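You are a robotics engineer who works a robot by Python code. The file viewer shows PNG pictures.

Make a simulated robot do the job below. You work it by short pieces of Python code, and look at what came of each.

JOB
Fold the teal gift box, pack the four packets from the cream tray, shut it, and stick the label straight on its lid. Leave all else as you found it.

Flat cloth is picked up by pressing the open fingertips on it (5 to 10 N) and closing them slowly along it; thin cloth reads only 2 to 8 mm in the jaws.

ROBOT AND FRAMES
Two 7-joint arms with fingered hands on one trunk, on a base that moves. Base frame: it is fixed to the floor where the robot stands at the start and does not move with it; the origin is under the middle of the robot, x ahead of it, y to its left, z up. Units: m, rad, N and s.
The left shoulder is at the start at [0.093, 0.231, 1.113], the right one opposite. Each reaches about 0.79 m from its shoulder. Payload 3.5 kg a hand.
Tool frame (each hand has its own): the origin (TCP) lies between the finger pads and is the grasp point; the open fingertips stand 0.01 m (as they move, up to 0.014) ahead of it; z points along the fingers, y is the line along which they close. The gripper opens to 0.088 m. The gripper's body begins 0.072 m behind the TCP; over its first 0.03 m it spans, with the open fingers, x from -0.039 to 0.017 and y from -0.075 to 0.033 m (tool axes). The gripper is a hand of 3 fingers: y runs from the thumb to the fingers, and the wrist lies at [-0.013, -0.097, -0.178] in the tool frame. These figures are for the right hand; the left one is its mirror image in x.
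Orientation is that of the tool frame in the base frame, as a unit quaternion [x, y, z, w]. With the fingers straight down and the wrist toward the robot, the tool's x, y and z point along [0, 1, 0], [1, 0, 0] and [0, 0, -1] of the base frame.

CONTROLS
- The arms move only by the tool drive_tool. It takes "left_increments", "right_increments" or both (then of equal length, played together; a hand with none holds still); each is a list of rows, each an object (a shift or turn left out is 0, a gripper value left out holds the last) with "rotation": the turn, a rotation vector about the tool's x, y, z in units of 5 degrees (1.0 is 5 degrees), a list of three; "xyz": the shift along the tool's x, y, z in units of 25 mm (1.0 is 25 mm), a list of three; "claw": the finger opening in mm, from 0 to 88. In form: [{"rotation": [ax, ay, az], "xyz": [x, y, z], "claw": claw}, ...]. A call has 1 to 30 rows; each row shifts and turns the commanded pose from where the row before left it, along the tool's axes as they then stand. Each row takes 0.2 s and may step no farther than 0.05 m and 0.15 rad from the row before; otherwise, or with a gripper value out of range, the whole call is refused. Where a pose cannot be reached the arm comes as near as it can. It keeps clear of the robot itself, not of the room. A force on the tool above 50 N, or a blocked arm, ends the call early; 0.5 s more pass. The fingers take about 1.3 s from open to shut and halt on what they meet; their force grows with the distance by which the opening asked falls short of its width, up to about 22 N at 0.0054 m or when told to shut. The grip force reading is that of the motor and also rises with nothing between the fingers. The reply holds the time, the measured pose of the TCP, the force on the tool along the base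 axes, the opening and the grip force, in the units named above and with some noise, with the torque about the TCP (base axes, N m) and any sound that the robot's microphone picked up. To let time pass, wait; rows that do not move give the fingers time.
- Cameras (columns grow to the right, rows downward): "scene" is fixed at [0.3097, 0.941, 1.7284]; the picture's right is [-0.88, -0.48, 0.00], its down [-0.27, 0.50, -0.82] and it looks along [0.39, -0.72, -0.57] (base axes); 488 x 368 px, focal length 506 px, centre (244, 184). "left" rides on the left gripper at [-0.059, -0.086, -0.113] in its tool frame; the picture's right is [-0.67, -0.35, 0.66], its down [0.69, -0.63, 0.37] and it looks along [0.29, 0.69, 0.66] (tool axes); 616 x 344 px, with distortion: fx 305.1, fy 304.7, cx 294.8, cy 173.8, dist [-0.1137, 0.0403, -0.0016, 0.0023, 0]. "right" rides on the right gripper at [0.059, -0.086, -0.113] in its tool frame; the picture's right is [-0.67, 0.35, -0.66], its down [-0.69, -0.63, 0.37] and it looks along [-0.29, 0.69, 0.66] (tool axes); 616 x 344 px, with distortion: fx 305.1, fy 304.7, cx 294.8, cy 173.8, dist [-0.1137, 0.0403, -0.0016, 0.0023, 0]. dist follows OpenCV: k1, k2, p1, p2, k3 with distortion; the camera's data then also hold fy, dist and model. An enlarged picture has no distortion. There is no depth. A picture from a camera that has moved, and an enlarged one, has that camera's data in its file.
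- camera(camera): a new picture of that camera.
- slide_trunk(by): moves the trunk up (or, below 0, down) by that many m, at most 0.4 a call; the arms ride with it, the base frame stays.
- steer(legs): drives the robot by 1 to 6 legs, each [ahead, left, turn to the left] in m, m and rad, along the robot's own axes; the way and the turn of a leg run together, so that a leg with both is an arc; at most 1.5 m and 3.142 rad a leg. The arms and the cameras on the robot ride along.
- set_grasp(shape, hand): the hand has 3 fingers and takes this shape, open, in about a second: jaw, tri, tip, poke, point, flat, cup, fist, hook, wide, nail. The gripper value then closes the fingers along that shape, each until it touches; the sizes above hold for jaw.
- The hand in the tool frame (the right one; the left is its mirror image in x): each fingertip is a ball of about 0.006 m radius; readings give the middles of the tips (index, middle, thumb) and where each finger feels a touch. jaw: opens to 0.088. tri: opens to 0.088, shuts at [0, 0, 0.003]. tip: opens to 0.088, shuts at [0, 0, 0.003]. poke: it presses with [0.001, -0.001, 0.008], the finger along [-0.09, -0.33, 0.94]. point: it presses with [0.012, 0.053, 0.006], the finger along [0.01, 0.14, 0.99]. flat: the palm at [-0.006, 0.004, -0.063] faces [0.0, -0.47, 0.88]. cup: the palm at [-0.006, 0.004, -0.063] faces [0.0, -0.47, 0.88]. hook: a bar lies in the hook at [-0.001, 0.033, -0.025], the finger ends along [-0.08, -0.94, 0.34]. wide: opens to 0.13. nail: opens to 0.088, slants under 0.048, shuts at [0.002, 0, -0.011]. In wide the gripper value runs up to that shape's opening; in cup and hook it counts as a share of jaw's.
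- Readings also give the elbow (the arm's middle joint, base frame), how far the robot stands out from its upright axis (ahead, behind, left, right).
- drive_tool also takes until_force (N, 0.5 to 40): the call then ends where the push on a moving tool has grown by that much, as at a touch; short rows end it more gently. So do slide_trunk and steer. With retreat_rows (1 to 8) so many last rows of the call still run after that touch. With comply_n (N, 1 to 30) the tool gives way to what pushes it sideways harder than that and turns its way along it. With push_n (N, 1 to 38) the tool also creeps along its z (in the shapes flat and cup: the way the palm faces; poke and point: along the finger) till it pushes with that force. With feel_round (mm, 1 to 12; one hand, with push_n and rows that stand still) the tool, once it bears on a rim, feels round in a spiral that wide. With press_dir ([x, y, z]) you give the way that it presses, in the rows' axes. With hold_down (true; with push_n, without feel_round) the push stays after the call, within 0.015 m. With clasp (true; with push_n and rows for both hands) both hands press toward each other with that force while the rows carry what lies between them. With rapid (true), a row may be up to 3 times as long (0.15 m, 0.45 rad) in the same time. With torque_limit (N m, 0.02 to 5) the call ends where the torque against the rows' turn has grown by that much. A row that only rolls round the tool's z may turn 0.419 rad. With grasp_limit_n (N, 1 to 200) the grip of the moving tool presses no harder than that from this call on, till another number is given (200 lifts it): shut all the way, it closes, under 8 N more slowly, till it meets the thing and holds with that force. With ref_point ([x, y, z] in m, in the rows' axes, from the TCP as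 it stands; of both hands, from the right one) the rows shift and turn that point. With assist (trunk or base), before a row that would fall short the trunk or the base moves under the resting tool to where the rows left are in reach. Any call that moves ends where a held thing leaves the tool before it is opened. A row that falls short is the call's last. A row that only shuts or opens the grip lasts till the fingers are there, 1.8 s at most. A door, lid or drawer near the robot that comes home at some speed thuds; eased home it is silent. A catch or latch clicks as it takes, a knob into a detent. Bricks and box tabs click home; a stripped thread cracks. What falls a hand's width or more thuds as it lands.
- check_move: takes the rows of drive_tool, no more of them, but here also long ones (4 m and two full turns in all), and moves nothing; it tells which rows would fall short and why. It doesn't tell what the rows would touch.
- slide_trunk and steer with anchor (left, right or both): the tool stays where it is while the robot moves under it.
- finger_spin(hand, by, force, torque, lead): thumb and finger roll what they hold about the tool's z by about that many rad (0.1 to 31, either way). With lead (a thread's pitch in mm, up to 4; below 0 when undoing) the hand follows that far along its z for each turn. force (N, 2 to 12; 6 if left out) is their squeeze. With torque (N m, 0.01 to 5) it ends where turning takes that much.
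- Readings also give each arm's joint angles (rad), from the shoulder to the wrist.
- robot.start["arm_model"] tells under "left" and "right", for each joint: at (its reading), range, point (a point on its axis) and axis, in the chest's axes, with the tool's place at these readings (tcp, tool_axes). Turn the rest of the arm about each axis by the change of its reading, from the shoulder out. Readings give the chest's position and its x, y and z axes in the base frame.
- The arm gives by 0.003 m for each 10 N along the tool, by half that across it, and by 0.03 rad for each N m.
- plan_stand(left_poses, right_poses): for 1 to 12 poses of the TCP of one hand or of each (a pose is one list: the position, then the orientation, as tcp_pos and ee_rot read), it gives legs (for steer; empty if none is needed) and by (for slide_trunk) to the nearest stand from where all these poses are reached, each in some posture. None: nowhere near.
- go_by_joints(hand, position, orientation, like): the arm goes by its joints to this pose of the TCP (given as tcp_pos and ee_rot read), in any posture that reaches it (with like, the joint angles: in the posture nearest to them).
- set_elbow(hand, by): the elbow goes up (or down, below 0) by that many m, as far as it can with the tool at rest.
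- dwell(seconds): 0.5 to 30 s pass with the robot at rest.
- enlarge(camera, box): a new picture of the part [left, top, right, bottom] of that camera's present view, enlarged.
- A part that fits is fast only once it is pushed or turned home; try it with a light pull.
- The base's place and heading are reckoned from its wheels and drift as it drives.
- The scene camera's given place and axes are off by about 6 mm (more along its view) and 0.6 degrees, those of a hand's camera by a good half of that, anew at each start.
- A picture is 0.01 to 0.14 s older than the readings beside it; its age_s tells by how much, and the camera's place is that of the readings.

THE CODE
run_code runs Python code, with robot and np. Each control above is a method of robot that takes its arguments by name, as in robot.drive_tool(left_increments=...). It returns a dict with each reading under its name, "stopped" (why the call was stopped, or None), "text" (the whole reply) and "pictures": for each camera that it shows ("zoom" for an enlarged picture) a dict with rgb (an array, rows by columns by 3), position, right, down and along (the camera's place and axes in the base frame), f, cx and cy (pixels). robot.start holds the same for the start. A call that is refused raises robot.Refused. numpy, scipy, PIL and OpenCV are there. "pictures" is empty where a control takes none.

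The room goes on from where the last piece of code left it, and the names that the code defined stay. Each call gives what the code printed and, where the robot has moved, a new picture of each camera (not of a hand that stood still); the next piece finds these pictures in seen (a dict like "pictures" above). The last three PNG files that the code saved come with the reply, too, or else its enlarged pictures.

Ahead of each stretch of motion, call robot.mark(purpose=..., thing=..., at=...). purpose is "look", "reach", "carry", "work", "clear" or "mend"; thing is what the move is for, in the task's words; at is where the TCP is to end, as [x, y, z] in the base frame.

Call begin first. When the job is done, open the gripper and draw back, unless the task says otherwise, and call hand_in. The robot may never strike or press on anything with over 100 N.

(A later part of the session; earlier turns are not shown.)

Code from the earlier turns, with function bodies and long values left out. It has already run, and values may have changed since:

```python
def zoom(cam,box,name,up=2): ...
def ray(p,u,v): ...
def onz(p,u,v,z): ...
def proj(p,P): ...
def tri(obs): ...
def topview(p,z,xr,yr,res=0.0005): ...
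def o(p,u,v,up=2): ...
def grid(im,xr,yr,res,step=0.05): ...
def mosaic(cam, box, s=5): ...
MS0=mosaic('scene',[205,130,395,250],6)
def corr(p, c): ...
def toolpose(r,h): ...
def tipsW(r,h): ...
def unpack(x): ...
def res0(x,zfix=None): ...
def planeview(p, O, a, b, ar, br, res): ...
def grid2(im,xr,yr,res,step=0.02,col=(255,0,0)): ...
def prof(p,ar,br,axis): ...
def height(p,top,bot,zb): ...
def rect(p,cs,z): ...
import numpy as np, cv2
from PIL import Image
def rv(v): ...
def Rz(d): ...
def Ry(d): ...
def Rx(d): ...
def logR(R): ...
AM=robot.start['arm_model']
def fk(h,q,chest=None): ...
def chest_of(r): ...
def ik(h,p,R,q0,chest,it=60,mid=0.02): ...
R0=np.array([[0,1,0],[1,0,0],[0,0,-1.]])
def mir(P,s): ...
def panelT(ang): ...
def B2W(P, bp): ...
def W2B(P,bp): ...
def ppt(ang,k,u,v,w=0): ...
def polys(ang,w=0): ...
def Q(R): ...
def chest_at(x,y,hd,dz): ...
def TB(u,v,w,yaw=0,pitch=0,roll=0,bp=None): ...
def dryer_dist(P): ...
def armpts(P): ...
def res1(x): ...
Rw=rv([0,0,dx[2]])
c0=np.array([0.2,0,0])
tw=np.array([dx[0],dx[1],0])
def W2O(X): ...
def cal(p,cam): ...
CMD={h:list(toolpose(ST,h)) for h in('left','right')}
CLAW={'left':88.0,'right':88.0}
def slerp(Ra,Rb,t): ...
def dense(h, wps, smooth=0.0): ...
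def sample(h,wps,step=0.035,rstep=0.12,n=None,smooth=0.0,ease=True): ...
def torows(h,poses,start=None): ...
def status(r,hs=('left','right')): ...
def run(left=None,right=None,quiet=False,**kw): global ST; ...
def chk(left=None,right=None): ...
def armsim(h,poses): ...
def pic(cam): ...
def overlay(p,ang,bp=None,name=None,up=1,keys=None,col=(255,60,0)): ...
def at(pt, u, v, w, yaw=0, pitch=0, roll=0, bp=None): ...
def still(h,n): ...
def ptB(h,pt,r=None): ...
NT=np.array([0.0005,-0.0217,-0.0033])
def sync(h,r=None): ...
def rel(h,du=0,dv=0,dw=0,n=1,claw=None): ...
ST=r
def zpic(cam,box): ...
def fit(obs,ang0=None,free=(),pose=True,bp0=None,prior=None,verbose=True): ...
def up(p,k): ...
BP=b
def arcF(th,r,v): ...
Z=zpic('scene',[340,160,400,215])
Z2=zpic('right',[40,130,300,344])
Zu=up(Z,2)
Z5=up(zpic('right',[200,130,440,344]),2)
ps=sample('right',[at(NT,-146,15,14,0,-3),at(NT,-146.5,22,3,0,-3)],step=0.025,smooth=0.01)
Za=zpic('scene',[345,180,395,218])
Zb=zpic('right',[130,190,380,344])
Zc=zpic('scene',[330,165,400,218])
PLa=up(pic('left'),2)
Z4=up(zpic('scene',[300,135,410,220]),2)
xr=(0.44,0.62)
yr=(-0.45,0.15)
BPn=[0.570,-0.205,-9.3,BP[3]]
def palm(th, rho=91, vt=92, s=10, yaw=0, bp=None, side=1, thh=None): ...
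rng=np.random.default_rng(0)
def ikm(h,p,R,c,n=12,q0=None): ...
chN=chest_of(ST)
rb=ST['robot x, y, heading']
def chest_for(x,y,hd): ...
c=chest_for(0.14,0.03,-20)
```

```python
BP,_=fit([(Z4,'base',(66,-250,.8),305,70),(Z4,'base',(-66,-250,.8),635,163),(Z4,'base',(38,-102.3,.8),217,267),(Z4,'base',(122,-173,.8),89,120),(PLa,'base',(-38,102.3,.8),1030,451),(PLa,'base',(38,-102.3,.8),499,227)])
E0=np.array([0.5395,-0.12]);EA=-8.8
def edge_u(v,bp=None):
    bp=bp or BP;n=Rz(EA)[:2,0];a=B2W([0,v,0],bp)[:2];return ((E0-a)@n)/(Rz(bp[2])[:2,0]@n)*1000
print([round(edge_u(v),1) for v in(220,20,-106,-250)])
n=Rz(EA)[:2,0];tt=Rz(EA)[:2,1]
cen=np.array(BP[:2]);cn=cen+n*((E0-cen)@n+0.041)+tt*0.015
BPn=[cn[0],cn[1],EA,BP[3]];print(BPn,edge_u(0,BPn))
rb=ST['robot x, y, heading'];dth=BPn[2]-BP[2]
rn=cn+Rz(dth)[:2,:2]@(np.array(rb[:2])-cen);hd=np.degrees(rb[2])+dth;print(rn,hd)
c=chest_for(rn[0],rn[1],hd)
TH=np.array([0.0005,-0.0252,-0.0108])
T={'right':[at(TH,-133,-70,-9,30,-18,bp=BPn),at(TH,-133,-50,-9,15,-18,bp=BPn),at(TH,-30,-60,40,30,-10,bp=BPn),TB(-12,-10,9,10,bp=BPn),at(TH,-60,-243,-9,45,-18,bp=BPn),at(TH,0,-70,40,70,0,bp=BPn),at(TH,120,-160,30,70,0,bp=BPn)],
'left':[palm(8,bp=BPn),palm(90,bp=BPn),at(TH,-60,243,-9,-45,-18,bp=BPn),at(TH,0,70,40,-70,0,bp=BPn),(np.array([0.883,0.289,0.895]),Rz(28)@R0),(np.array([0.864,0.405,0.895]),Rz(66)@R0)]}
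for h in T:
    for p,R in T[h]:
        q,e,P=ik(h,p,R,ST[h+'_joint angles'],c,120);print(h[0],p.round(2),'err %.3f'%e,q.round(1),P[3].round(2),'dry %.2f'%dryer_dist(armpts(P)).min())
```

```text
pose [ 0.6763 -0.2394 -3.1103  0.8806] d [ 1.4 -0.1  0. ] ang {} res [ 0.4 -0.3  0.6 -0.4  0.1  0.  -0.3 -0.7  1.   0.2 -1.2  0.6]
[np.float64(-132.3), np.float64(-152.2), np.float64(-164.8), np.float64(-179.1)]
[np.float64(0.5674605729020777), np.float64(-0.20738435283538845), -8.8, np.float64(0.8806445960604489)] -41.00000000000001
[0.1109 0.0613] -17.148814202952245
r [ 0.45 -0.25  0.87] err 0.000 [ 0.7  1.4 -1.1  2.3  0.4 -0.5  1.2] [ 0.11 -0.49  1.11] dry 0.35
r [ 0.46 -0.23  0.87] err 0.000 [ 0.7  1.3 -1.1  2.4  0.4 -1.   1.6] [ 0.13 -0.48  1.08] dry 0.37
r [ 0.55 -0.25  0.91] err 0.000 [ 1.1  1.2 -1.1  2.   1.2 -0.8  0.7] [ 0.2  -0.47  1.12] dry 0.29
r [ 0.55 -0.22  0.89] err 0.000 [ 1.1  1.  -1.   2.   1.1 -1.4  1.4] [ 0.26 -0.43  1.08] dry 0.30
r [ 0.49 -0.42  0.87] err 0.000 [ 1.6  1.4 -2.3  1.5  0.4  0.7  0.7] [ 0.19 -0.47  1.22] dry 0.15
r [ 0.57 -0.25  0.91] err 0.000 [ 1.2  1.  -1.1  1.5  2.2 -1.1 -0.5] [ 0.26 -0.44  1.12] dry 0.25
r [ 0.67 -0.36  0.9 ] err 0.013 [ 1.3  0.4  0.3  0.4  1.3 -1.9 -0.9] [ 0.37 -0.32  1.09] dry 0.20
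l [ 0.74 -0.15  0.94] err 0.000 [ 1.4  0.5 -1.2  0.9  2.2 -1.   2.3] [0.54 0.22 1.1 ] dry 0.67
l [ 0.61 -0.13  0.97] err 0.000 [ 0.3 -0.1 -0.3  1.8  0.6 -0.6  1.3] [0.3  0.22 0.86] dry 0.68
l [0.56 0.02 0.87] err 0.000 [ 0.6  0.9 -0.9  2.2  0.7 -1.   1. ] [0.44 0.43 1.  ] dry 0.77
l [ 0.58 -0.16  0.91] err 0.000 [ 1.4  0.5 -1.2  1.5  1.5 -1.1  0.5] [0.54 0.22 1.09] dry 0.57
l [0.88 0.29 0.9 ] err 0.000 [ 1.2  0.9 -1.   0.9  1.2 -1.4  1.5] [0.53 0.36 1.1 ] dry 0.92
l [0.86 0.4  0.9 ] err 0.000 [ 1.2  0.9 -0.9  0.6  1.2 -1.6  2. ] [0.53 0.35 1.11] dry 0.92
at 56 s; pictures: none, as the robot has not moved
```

```python
cn=cen+n*((E0-cen)@n+0.041)+tt*0.005
rn=cn+Rz(dth)[:2,:2]@(np.array(rb[:2])-cen)
d=Rz(-np.degrees(rb[2])-dth/2)[:2,:2]@(rn-np.array(rb[:2]))
leg=[float(d[0]*1.015),float(d[1]*1.015),float(np.radians(dth)*1.03)];print(leg)
hl=cn+Rz(dth)[:2,:2]@(np.array(ST['left_tcp_pos'][:2])-cen)
robot.mark(purpose='carry',thing='teal gift box: draw its front over the counter edge',at=[hl[0],hl[1],0.891])
r=robot.steer(legs=[leg]);ST=r;sync('left');sync('right');BP=[cn[0],cn[1],EA,BP[3]];status(r);print(r['robot x, y, heading'])
PRa=up(pic('right'),2);PLa=up(pic('left'),2);Z4=up(zpic('scene',[290,135,430,245]),2)
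overlay(PRa,{},name='a.png');overlay(PLa,{},name='b.png');overlay(Z4,{},name='c.png');
```

```text
[-0.10179533298858816, 0.04604465037208679, -0.10228236877391225]
  > left_touch: [-, [0.0058, 0.0509, 0.0094], [-0.0029, -0.0514, 0.0074]]
L t58.3 tcp [28.9 54.7 12.3] dcmd [0. 0. 0.] drot [0. 0. 0.] F [-3.   3.3 13.6] w 0.0801 g 0.0 elb [0.52 0.2  1.07] q [ 1.3  0.4 -1.   1.2  1.8 -1.2 -0.2]
   tips [[23.2, 5.8, 10.9], [35.3, 5.7, 10.6], [28.8, 101.7, 9.1]]
R t58.3 tcp [-116.1   25.     5.3] dcmd [0. 0. 0.] drot [0. 0. 0.] F [ 0.5  0.2 -0.5] w 0.0366 g 0.1 elb [ 0.24 -0.44  1.04] q [ 1.   0.9 -1.1  2.4  1.  -1.9  2. ]
   tips [[-92.5, 26.6, 17.6], [-121.8, 18.0, 44.7], [-142.3, 25.4, 15.0]]
[0.1048, 0.0548, -0.298]
at 59 s; pictures: scene, right, left, a.png, b.png, c.png
```

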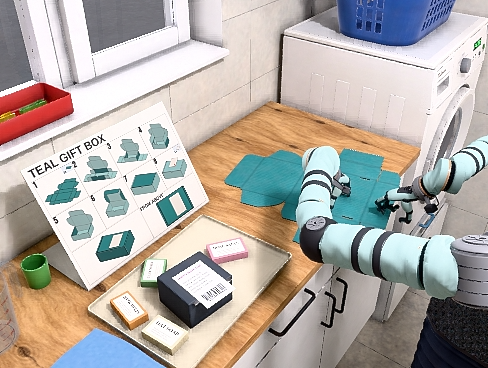

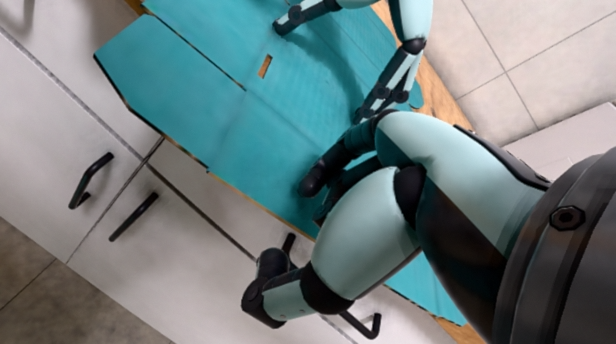

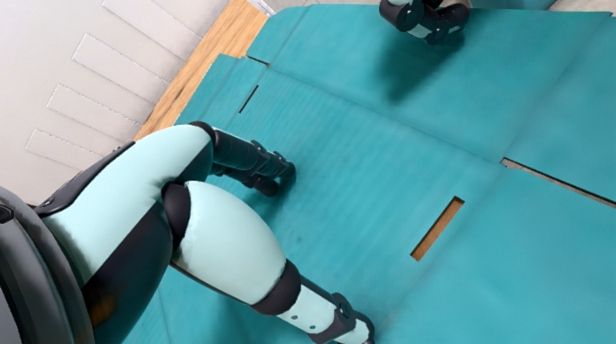

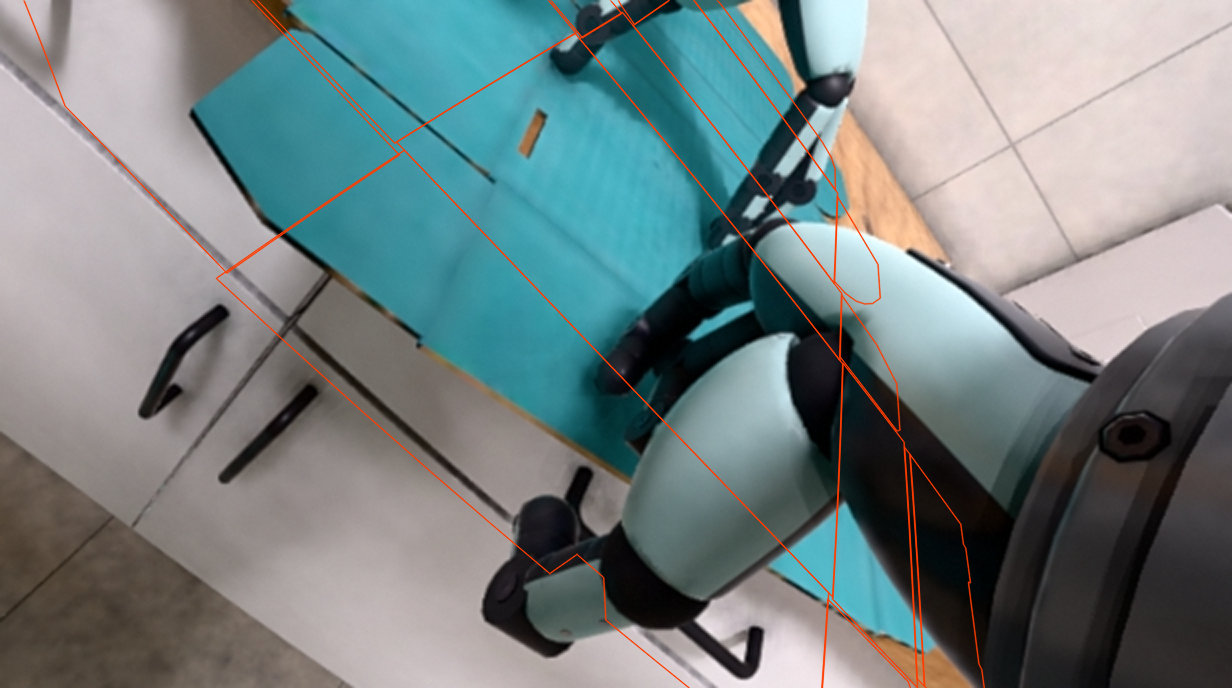

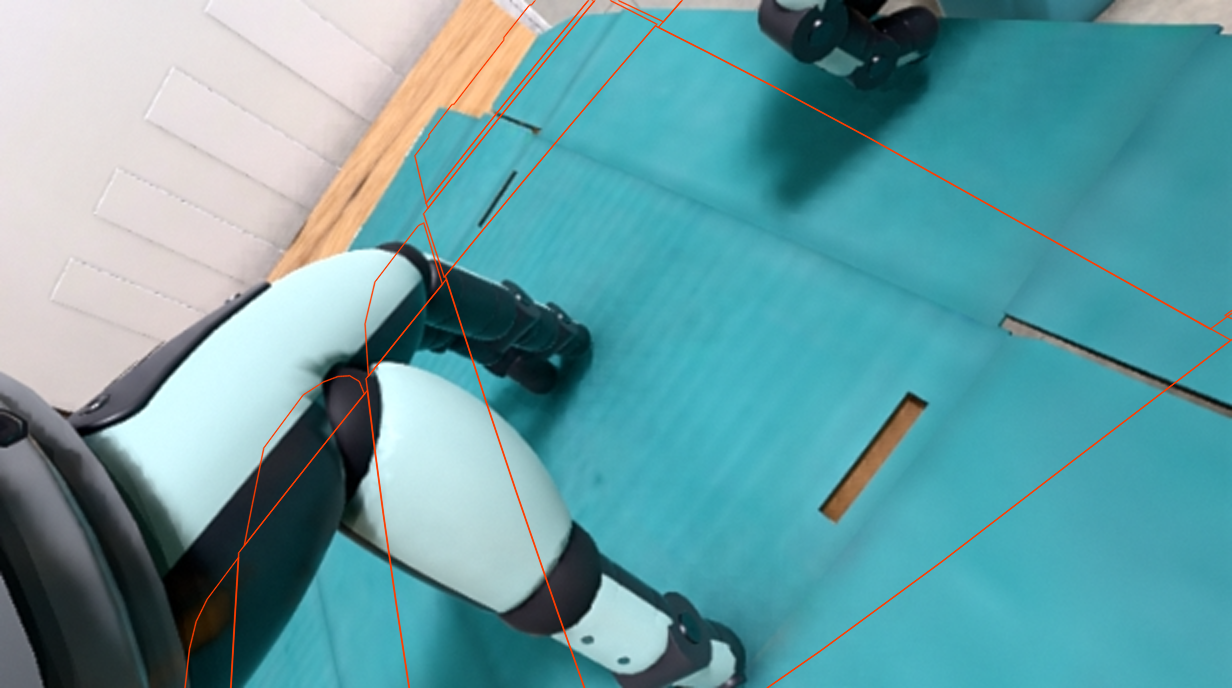

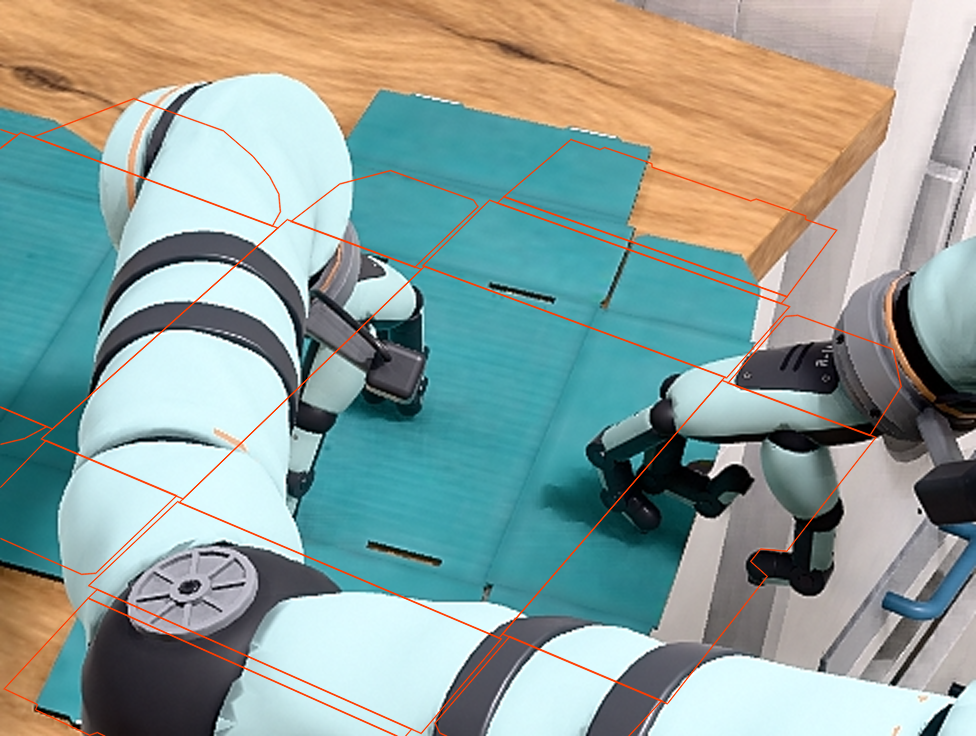

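```python
os_=[(Z4,'base',(66,-250,.8),380,89),(Z4,'base',(-66,-250,.8),651,146),(Z4,'base',(-38,-102.3,.8),522,293),(Z4,'base',(-38,102.3,.8),404,554),(Z4,'base',(66,250,.8),34,709)]
oh_=[(PLa,'base',(-38,102.3,.8),874,457),(PLa,'base',(-38,-102.3,.8),497,199),(PLa,'base',(-66,-250,.8),440,107),(PLa,'base',(-140,106,.8),1218,25),(PRa,'base',(-38,102.3,.8),532,133),(PRa,'base',(-140,106,.8),418,344),(PRa,'base',(-122,173,.8),191,111)]
bs,_=fit(os_,prior=300);bh,_=fit(oh_,prior=300)
def rebase(bs,bh):
    # update the world->odometry map so that the scene camera agrees with the hand cameras
    global Rw,tw
    dR=Rz(bh[2]-bs[2]);a=np.array([bs[0],bs[1],0]);b=np.array([bh[0],bh[1],0])
    tw=dR@(c0+tw-a)+b-c0;Rw=dR@Rw
    print('tw',tw,np.degrees(logR(Rw)))
BP=bh
print([round(edge_u(v),1) for v in(250,100,0,-106,-250)]);status(ST)
```

```text
pose [ 0.6055 -0.2295  3.8882  0.8806] d [ 39.5 -12.2  12.7] ang {} res [-0.2  0.3 -0.1  0.9 -0.3  0.   0.1  0.2  0.4 -1. ]
pose [ 0.6068 -0.2283  4.0355  0.8806] d [ 40.8 -11.1  12.8] ang {} res [ 0.2  0.3  1.2  0.4  0.6  0.4  0.1  1.4 -0.3  0.8 -0.2  0.4  0.4  0.6]
[np.float64(-28.2), np.float64(-62.4), np.float64(-85.2), np.float64(-109.3), np.float64(-142.1)]
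  > left_touch: [-, [0.0058, 0.0509, 0.0094], [-0.0029, -0.0514, 0.0074]]
L t58.3 tcp [ 0.4 60.9 12.3] dcmd [0. 0. 0.] drot [0. 0. 0.] F [-2.2  3.9 13.6] w 0.0801 g 0.0 elb [0.52 0.2  1.07] q [ 1.3  0.4 -1.   1.2  1.8 -1.2 -0.2]
   tips [[-16.0, 14.4, 10.9], [-4.3, 11.6, 10.6], [10.8, 106.7, 9.1]]
R t58.3 tcp [-147.6   64.1    5.3] dcmd [0. 0. 0.] drot [0. 0. 0.] F [ 0.5  0.1 -0.5] w 0.0366 g 0.1 elb [ 0.24 -0.44  1.04] q [ 1.   0.9 -1.1  2.4  1.  -1.9  2. ]
   tips [[-124.2, 60.4, 17.6], [-154.7, 58.6, 44.7], [-173.1, 70.3, 15.0]]
at 59 s; pictures: none, as the robot has not moved
```

```python
rebase(bs,bh)
def arcT(th,rho,v,off=6.8):
    t=np.radians(th);return (-71.6-rho*np.cos(t)-off*np.sin(t),v,rho*np.sin(t)-off*np.cos(t))
V=-55
p1=sample('right',[at(TH,-158,-20,8,-3,-20),at(TH,-156,V,-9.5,0,-25),at(TH,-131,V,-9.5,0,-25)],step=0.025,smooth=0.008)
p2=[at(TH,*arcT(th,59,V),0,-25*max(0,1-th/80)-0) for th in(2,8,17,28,40,52,64,75,84,90)]
chk(right=p1+p2);armsim('right',p1+p2)
robot.mark(purpose='reach',thing='teal gift box front wall',at=p1[-1][0].tolist())
r=run(right=p1)
robot.mark(purpose='work',thing='teal gift box: fold the front wall up',at=p2[-1][0].tolist())
r=run(right=p2+p2[-1:]*4)
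Z4=up(zpic('scene',[290,135,430,245]),2);overlay(Z4,{'F':90},name='c.png');
```

```text
tw [0.0037 0.0018 0.    ] [0.     0.     0.1503]
17 rows; every row is in reach
right fingertips at the last pose, as now bent (base frame): [[0.582, -0.286, 0.939], [0.556, -0.296, 0.967], [0.533, -0.289, 0.939]]
right max err 0.000 end q [ 1.2  1.2 -1.2  1.9  1.3 -1.1  1.1] elbow [ 0.23 -0.47  1.14] dryer 0.276
  > left_touch: [-, -, [0.0, -0.0497, 0.0065]]
  > right joints allow a turn about the tool's z of: [2.094, -4.887]
R t61.2 tcp [-101.6  -56.3   -7.8] dcmd [ 2.  -0.8  0.8] drot [-0.   0.2 -0.2] F [0.4 0.4 1. ] w 0.0366 g 0.1 elb [ 0.13 -0.48  1.08] q [ 0.7  1.3 -1.   2.2  0.2 -0.8  1.6]
   tips [[-84.2, -55.2, 12.3], [-121.6, -63.3, 26.7], [-129.5, -55.4, -8.4]]
  > left_mean force: [0.78, 0.01, 3.17]
  > left_touch: [-, -, [-0.0023, -0.0502, 0.0083]]
  > right_mean force: [-1.51, -0.71, -0.52]
  > right_touch: [-, -, [0.0052, -0.0207, -0.0057]]
  > right joints allow a turn about the tool's z of: [1.396, -2.269]
R t64.4 tcp [-52.9 -56.9  45.5] dcmd [ 0.3 -1.4 -2.7] drot [ 0.2  0.2 -0.1] F [-0.7 -0.2 -1.9] w 0.0356 g 0.1 elb [ 0.23 -0.47  1.16] q [ 1.3  1.2 -1.3  2.   1.3 -1.1  1.1]
   tips [[-28.6, -55.7, 56.4], [-56.4, -64.0, 85.1], [-77.0, -55.9, 57.4]]
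at 65 s; pictures: scene, right, left, c.png
```

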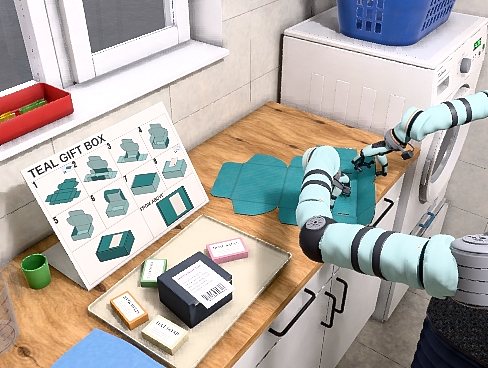

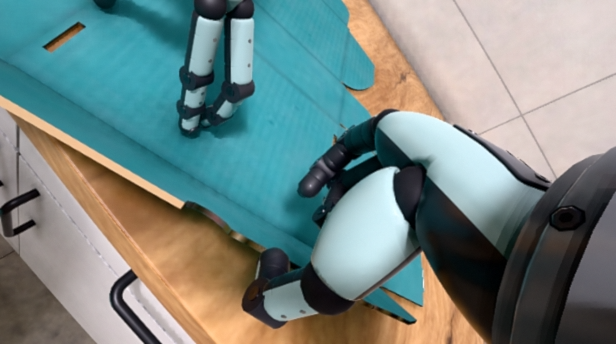

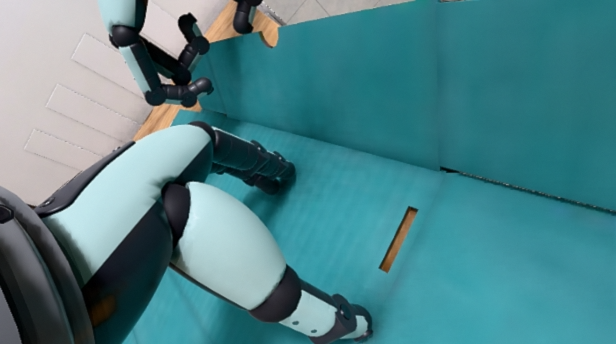

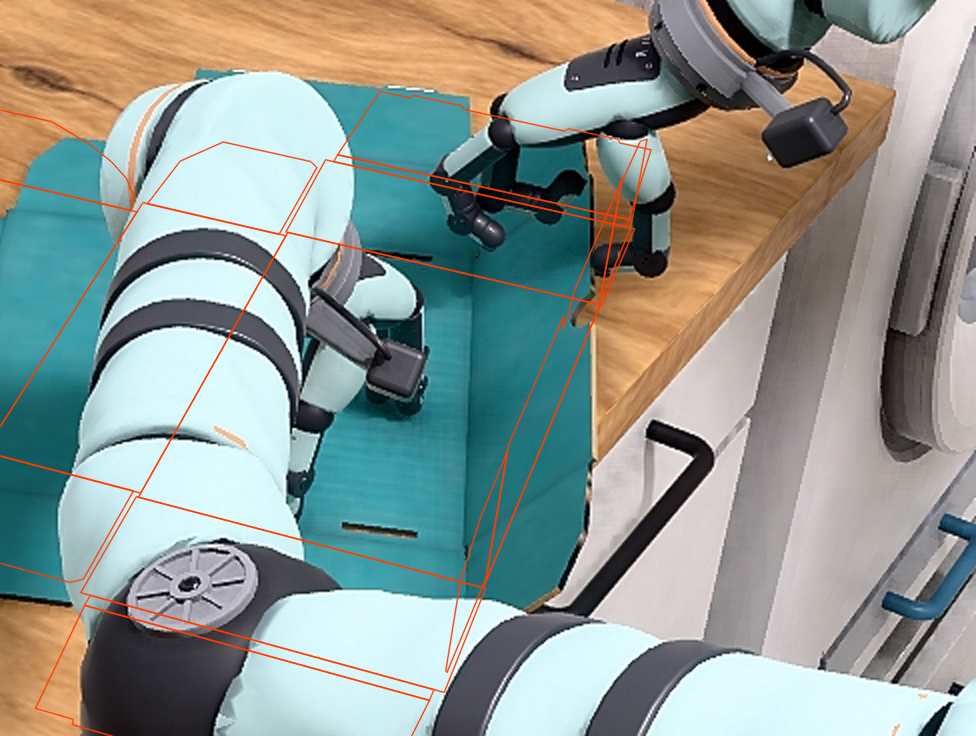

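```python
PRa=up(pic('right'),2);PLa=up(pic('left'),2)
bs,a=fit([(Z4,'base',(66,-250,.8),197,70),(Z4,'base',(-66,-250,.8),469,96),(Z4,'base',(-38,102.3,.8),380,530),(Z4,'F',(-140,106,0),592,459),(PLa,'base',(-38,102.3,.8),796,479),(PRa,'base',(-38,102.3,.8),130,74),(PLa,'F',(-140,106,0),880,0),(PRa,'eFR',(-122,-173,0),830,641)],{'F':60},free=('F','eFR'),prior=300)
BP=bs;ANG=a
Z5=up(zpic('scene',[200,120,430,280]),2);overlay(Z5,a,name='c.png');overlay(PRa,a,name='a.png');overlay(PLa,a,name='b.png')
status(ST);print([round(edge_u(v),1) for v in(250,100,0,-106,-250)])
```

```text
pose [ 0.6407 -0.2253 16.535   0.8806] d [33.9  3.  12.5] ang {'F': 50.5, 'eFR': 1.4} res [-0.   1.1 -0.1  2.1 -0.2  0.9  0.7 -0.4  1.   0.8  1.7  1.7 -0.5  0.   0.   0. ]
  > left_mean force: [0.78, 0.01, 3.17]
  > left_touch: [-, -, [-0.0023, -0.0502, 0.0083]]
  > right_mean force: [-1.51, -0.71, -0.52]
  > right_touch: [-, -, [0.0052, -0.0207, -0.0057]]
  > right joints allow a turn about the tool's z of: [1.396, -2.269]
L t64.4 tcp [-18.9  62.9  11. ] dcmd [ 0.8 -3.2 -1.3] drot [0. 0. 0.] F [ 0.1 -1.4  2.9] w 0.0781 g 0.1 elb [0.52 0.2  1.07] q [ 1.3  0.4 -1.   1.2  1.8 -1.2 -0.2]
   tips [[-45.1, 21.1, 9.6], [-32.9, 14.7, 9.5], [-0.5, 104.6, 8.1]]
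R t64.4 tcp [-97.3 -37.3  45.5] dcmd [-0.  -1.4 -2.7] drot [ 0.2  0.2 -0.1] F [-0.8 -0.1 -1.9] w 0.0356 g 0.1 elb [ 0.23 -0.47  1.16] q [ 1.3  1.2 -1.3  2.   1.3 -1.1  1.1]
   tips [[-73.3, -41.5, 56.4], [-102.3, -43.5, 85.1], [-120.6, -31.1, 57.4]]
[np.float64(-10.1), np.float64(-81.1), np.float64(-128.4), np.float64(-178.6), np.float64(-246.8)]
at 68 s; pictures: c.png, a.png, b.png
```

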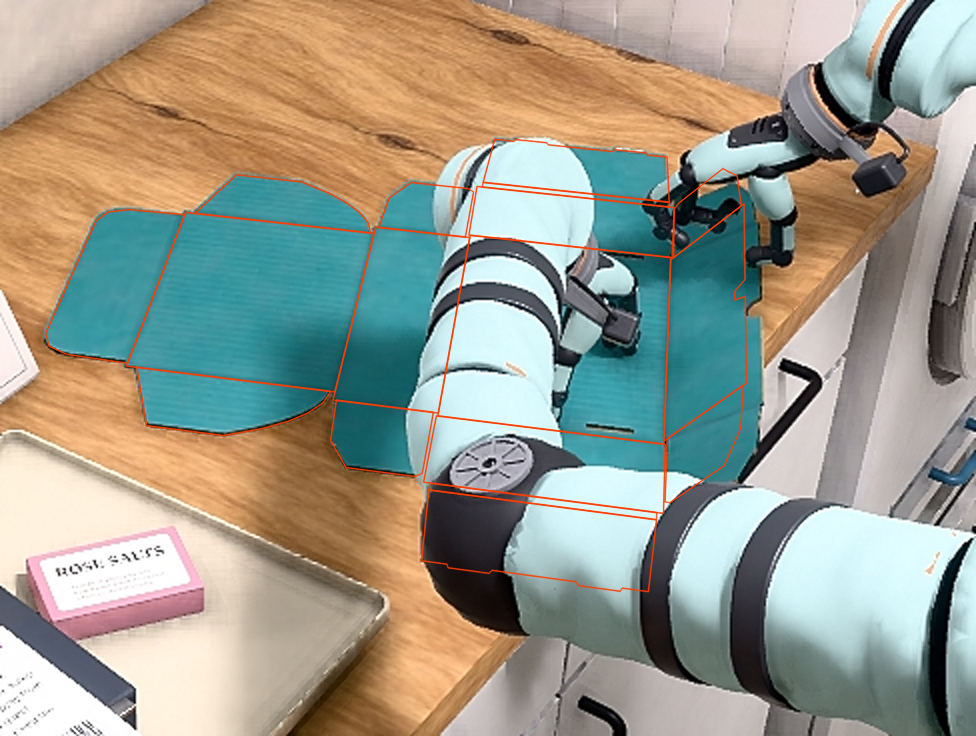

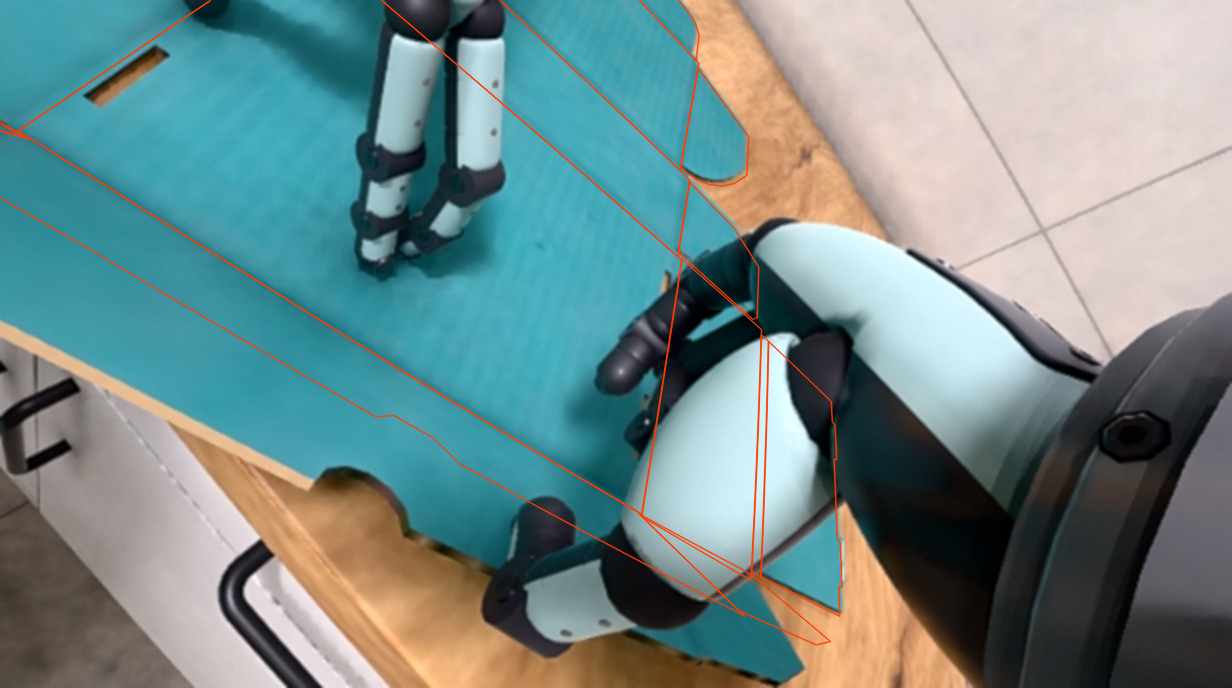

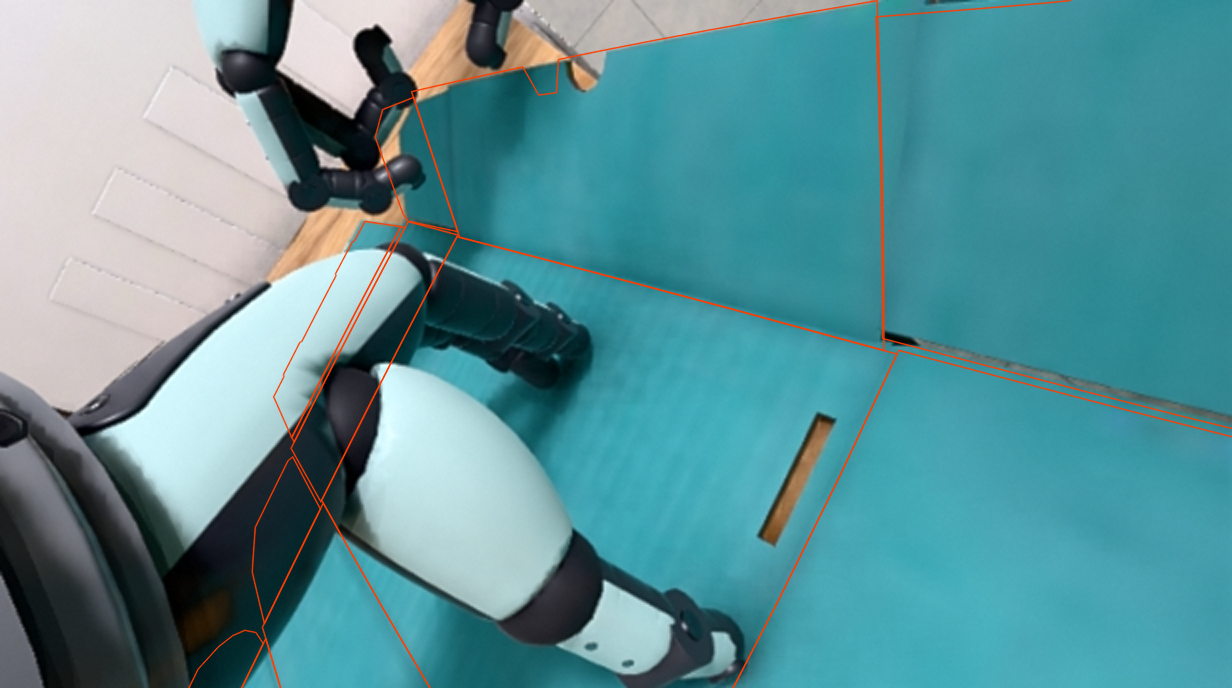

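```python
bs,a=fit([(Z5,'base',(253,157,.8),147,423),(Z5,'base',(253,-157,.8),236,175),(Z5,'base',(-38,102.3,.8),609,428),(Z5,'F',(-140,106,0),762,400),(Z5,'F',(-140,10,0),761,317),(PLa,'base',(-38,102.3,.8),796,479),(PRa,'base',(-38,102.3,.8),127,76),(PRa,'F',(-140,10,0),313,485),(PRa,'F',(-140,-10,0),408,533),(PLa,'F',(-140,-10,0),566,57)],{'F':40},free=('F',),prior=300)
BP=bs;ANG=a
print(W2B(tipsW(ST,'left'),BP),W2B(tipsW(ST,'right'),BP))
```

```text
pose [ 0.6401 -0.225  16.4357  0.8806] d [-0.6  0.4 -0.1] ang {'F': 35.8} res [-0.3  0.8  0.8 -1.   1.   1.4  0.8  1.5  0.2 -1.4  1.6  0.8  1.8  0.9  1.7 -0.1 -0.1 -1.2  1.3  0.9]
[[-44.6082  20.5198   9.6001]
 [-32.4671  14.1586   9.4643]
 [ -0.2292 104.1182   8.0653]] [[ -72.7452  -42.101    56.3925]
 [-101.6989  -44.1855   85.1444]
 [-120.0458  -31.8541   57.424 ]]
at 68 s; pictures: none, as the robot has not moved
```

```python
sync('left');sync('right')
robot.mark(purpose='mend',thing='teal gift box: hold the base down again',at=B2W([14,45,9],BP).tolist())
pl=sample('left',[(CMD['left'][0]+[0,0,0.008],CMD['left'][1]),TB(14,45,19,-90,-0.5),TB(14,45,12,-90,-0.5)],step=0.015,smooth=0.006)
pr=sample('right',[at(TH,-135,-45,62,0,-18)],n=len(pl))
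chk(pl,pr)
r=run(pl,pr)
r=run(left=still('left',6),push_n=13,hold_down=True)
r=robot.set_grasp(shape='jaw',hand='right');ST=r;CLAW['right']=88.0;status(r)
PRa=up(pic('right'),2);overlay(PRa,ANG,name='a.png');Z5=up(zpic('scene',[290,135,430,245]),2);overlay(Z5,ANG,name='c.png');
```

```text
6 rows; every row is in reach
left fingertips at the last pose, as now bent (base frame): [[0.649, -0.225, 0.89], [0.662, -0.222, 0.889], [0.625, -0.133, 0.889]]
right fingertips at the last pose, as now bent (base frame): [[0.568, -0.293, 0.96], [0.537, -0.31, 0.978], [0.524, -0.306, 0.945]]
  > left_touch: [-, [0.0094, 0.0529, 0.0092], -]
  > left joints allow a turn about the tool's z of: [0.873, -1.92]
  > right joints allow a turn about the tool's z of: [1.571, 0.0]
L t70.7 tcp [12.7 47.4  9.7] dcmd [-1.3  2.4 -2.3] drot [-0.1  0.2  0. ] F [ 0.1 -0.4  1.4] w 0.0877 g 0.1 elb [0.53 0.2  1.08] q [ 1.4  0.4 -1.1  1.2  1.5 -1.1  0.3]
   tips [[7.6, -1.6, 7.6], [21.8, -2.4, 7.2], [13.4, 97.4, 8.4]]
R t70.7 tcp [-107.9  -47.6   61.1] dcmd [-0.2 -2.1  1.5] drot [-0.3  0.  -0.1] F [ 0.   0.  -0.2] w 0.0366 g 0.0 elb [ 0.17 -0.49  1.15] q [ 1.1  1.4 -1.2  2.1  1.  -0.6  0.9]
   tips [[-88.2, -46.4, 79.0], [-123.6, -54.4, 97.8], [-135.0, -46.3, 63.6]]
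  > left_mean force: [0.12, 1.88, 10.3]
  > left_still pressing with: 13
  > left_touch: [-, [0.0088, 0.0531, 0.0086], [-0.0005, -0.051, 0.0062]]
  > right_mean force: [-0.08, 0.29, 0.44]
  > left joints allow a turn about the tool's z of: [0.873, -1.92]
L t72.1 tcp [13.6 47.2 10. ] dcmd [-0.4  2.2 -2. ] drot [-0.9 -0.4  0. ] F [ 0.3  1.2 12.6] w 0.0878 g 0.1 elb [0.53 0.2  1.08] q [ 1.4  0.4 -1.1  1.2  1.5 -1.   0.3]
   tips [[8.5, -1.9, 8.7], [22.7, -2.7, 8.4], [14.2, 98.4, 7.7]]
  > left_still pressing with: 13
  > left_touch: [-, [0.0081, 0.0525, 0.0103], [0.0, -0.05, 0.0071]]
L t73.0 tcp [13.6 47.6 10.4] dcmd [0.  0.4 0.4] drot [-0.1 -0.  -0.1] F [ 0.3  2.1 12.6] w 0.0822 g 0.1 elb [0.52 0.2  1.08] q [ 1.4  0.4 -1.1  1.2  1.5 -1.   0.3]
   tips [[8.4, -1.4, 9.2], [22.3, -2.9, 6.8], [13.1, 97.5, 7.5]]
R t73.0 tcp [-107.7  -45.5   61.5] dcmd [-0.   0.   1.9] drot [-0.3  0.  -0.1] F [-0.7  0.4 -0.2] w 0.0817 g 0.0 elb [ 0.17 -0.49  1.15] q [ 1.1  1.4 -1.2  2.   1.  -0.6  0.9]
   tips [[-62.5, -42.5, 73.7], [-63.1, -55.7, 71.4], [-154.7, -44.2, 44.9]]
at 73 s; pictures: scene, right, left, a.png, c.png
```

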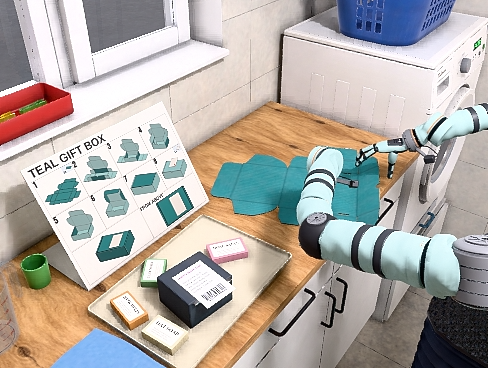

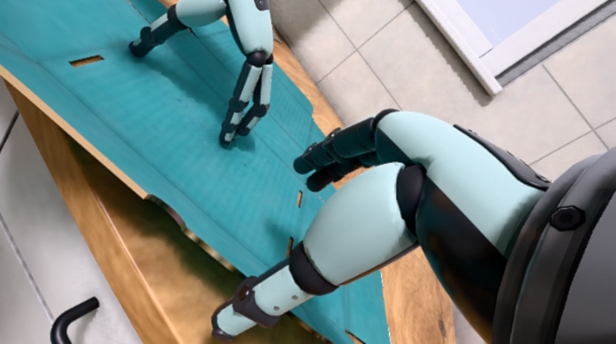

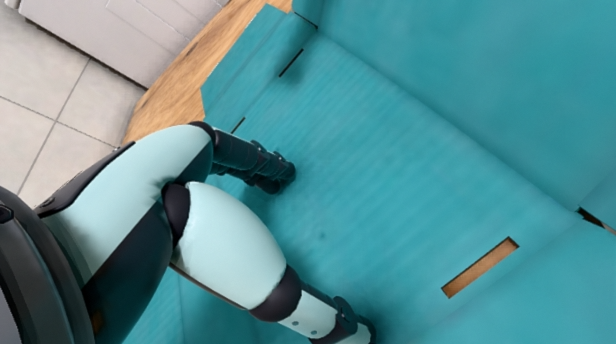

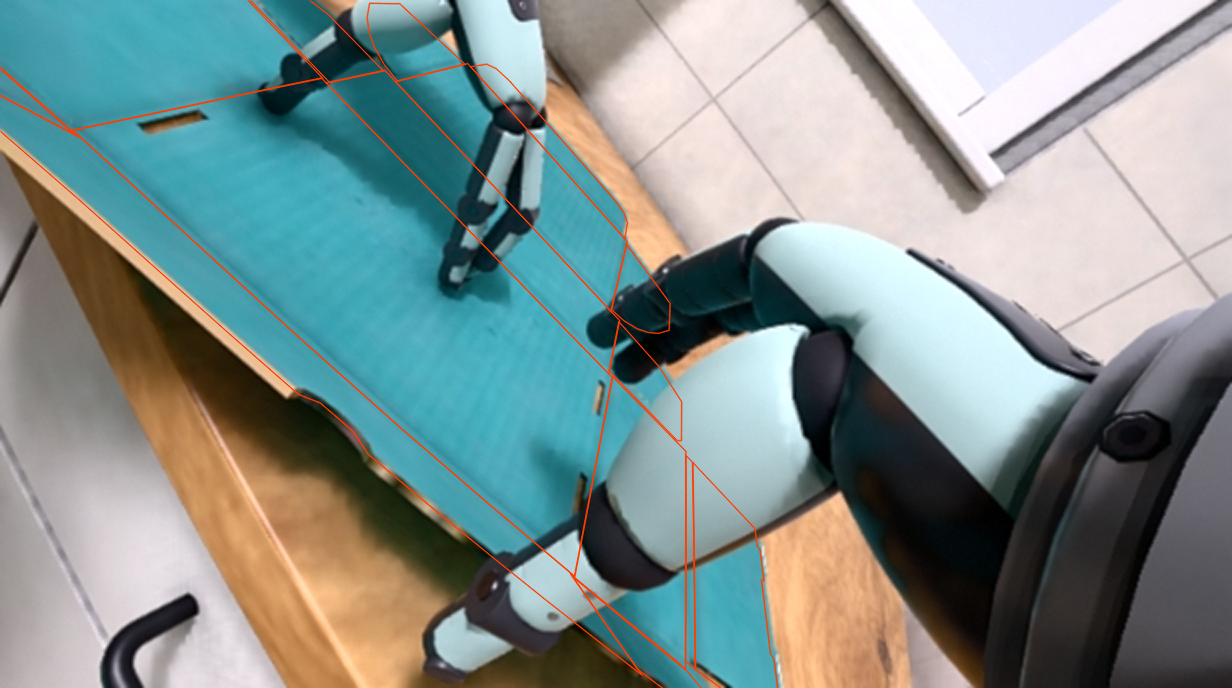

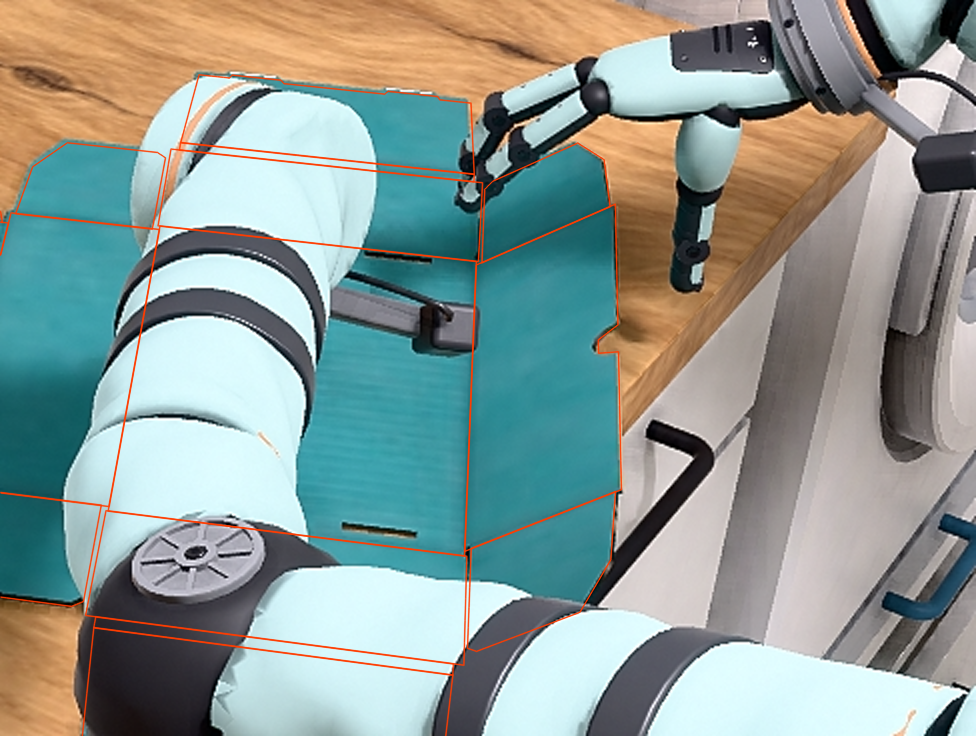

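```python
JT=np.array([0.0,-0.0505,0.0014]);V=-48
p1=sample('right',[at(JT,-142,V,27,0,-22)+(88,)],step=0.015,ease=False)
p2=[at(JT,*arcT(th,56,V),0,-22*max(0,1-(th-36)/60)) for th in(34,46,58,70,82,94,104,111,114)]
p3=[at(JT,*arcT(th,56,V),0,0) for th in(106,94,82,76)]
chk(right=p1+p2+p3)
robot.mark(purpose='work',thing='teal gift box: fold the front wall up',at=p2[-1][0].tolist())
r=run(right=p1+p2+p2[-1:]*3)
Za=up(zpic('scene',[290,135,430,245]),2);Pa=up(pic('left'),2)
r=run(right=p3)
Zb=up(zpic('scene',[290,135,430,245]),2);Pb=up(pic('left'),2);Pc=up(pic('right'),2)
overlay(Za,{'F':114},name='a.png');overlay(Zb,{'F':92},name='b.png');overlay(Pc,{'F':92},name='c.png');
```

```text
15 rows; every row is in reach
right fingertips at the last pose, as now bent (base frame): [[0.659, -0.264, 0.935], [0.662, -0.278, 0.933], [0.566, -0.296, 0.936]]
  > left_mean force: [0.92, 1.45, 13.39]
  > left_still pressing with: 13
  > left_touch: [-, [0.0081, 0.0534, 0.0089], [-0.002, -0.0528, 0.0069]]
  > right_mean force: [-3.03, -1.19, -0.61]
  > right_touch: [-, -, [0.0005, -0.0456, 0.0004]]
  > right joints allow a turn about the tool's z of: [2.269, -1.222]
R t76.2 tcp [ -4.8 -48.7  57.1] dcmd [-0.3 -0.7  1.7] drot [-0.2 -0.  -0.2] F [-3.1  0.5 -0.5] w 0.0815 g 0.0 elb [ 0.3  -0.43  1.17] q [ 1.5  1.  -1.4  1.5  1.6 -0.9  0.6]
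   tips [[45.0, -44.1, 54.3], [44.2, -58.4, 53.3], [-54.7, -47.9, 56.7]]
  > left_still pressing with: 13
  > left_touch: [-, [0.0082, 0.0534, 0.0102], [-0.0041, -0.0517, 0.007]]
  > right_touch: [-, -, [0.0015, -0.0424, -0.0089]]
  > right joints allow a turn about the tool's z of: [2.269, -1.745]
R t79.2 tcp [-40.1 -47.8  56.4] dcmd [1.1 0.2 2.3] drot [-0.2 -0.  -0.2] F [-1.7 -0.9  0.6] w 0.0769 g 0.1 elb [ 0.27 -0.44  1.18] q [ 1.5  1.1 -1.4  1.7  1.6 -0.9  0.7]
   tips [[9.7, -43.2, 53.6], [8.9, -57.5, 52.6], [-87.4, -48.2, 56.0]]
at 81 s; pictures: scene, right, left, a.png, b.png, c.png
```

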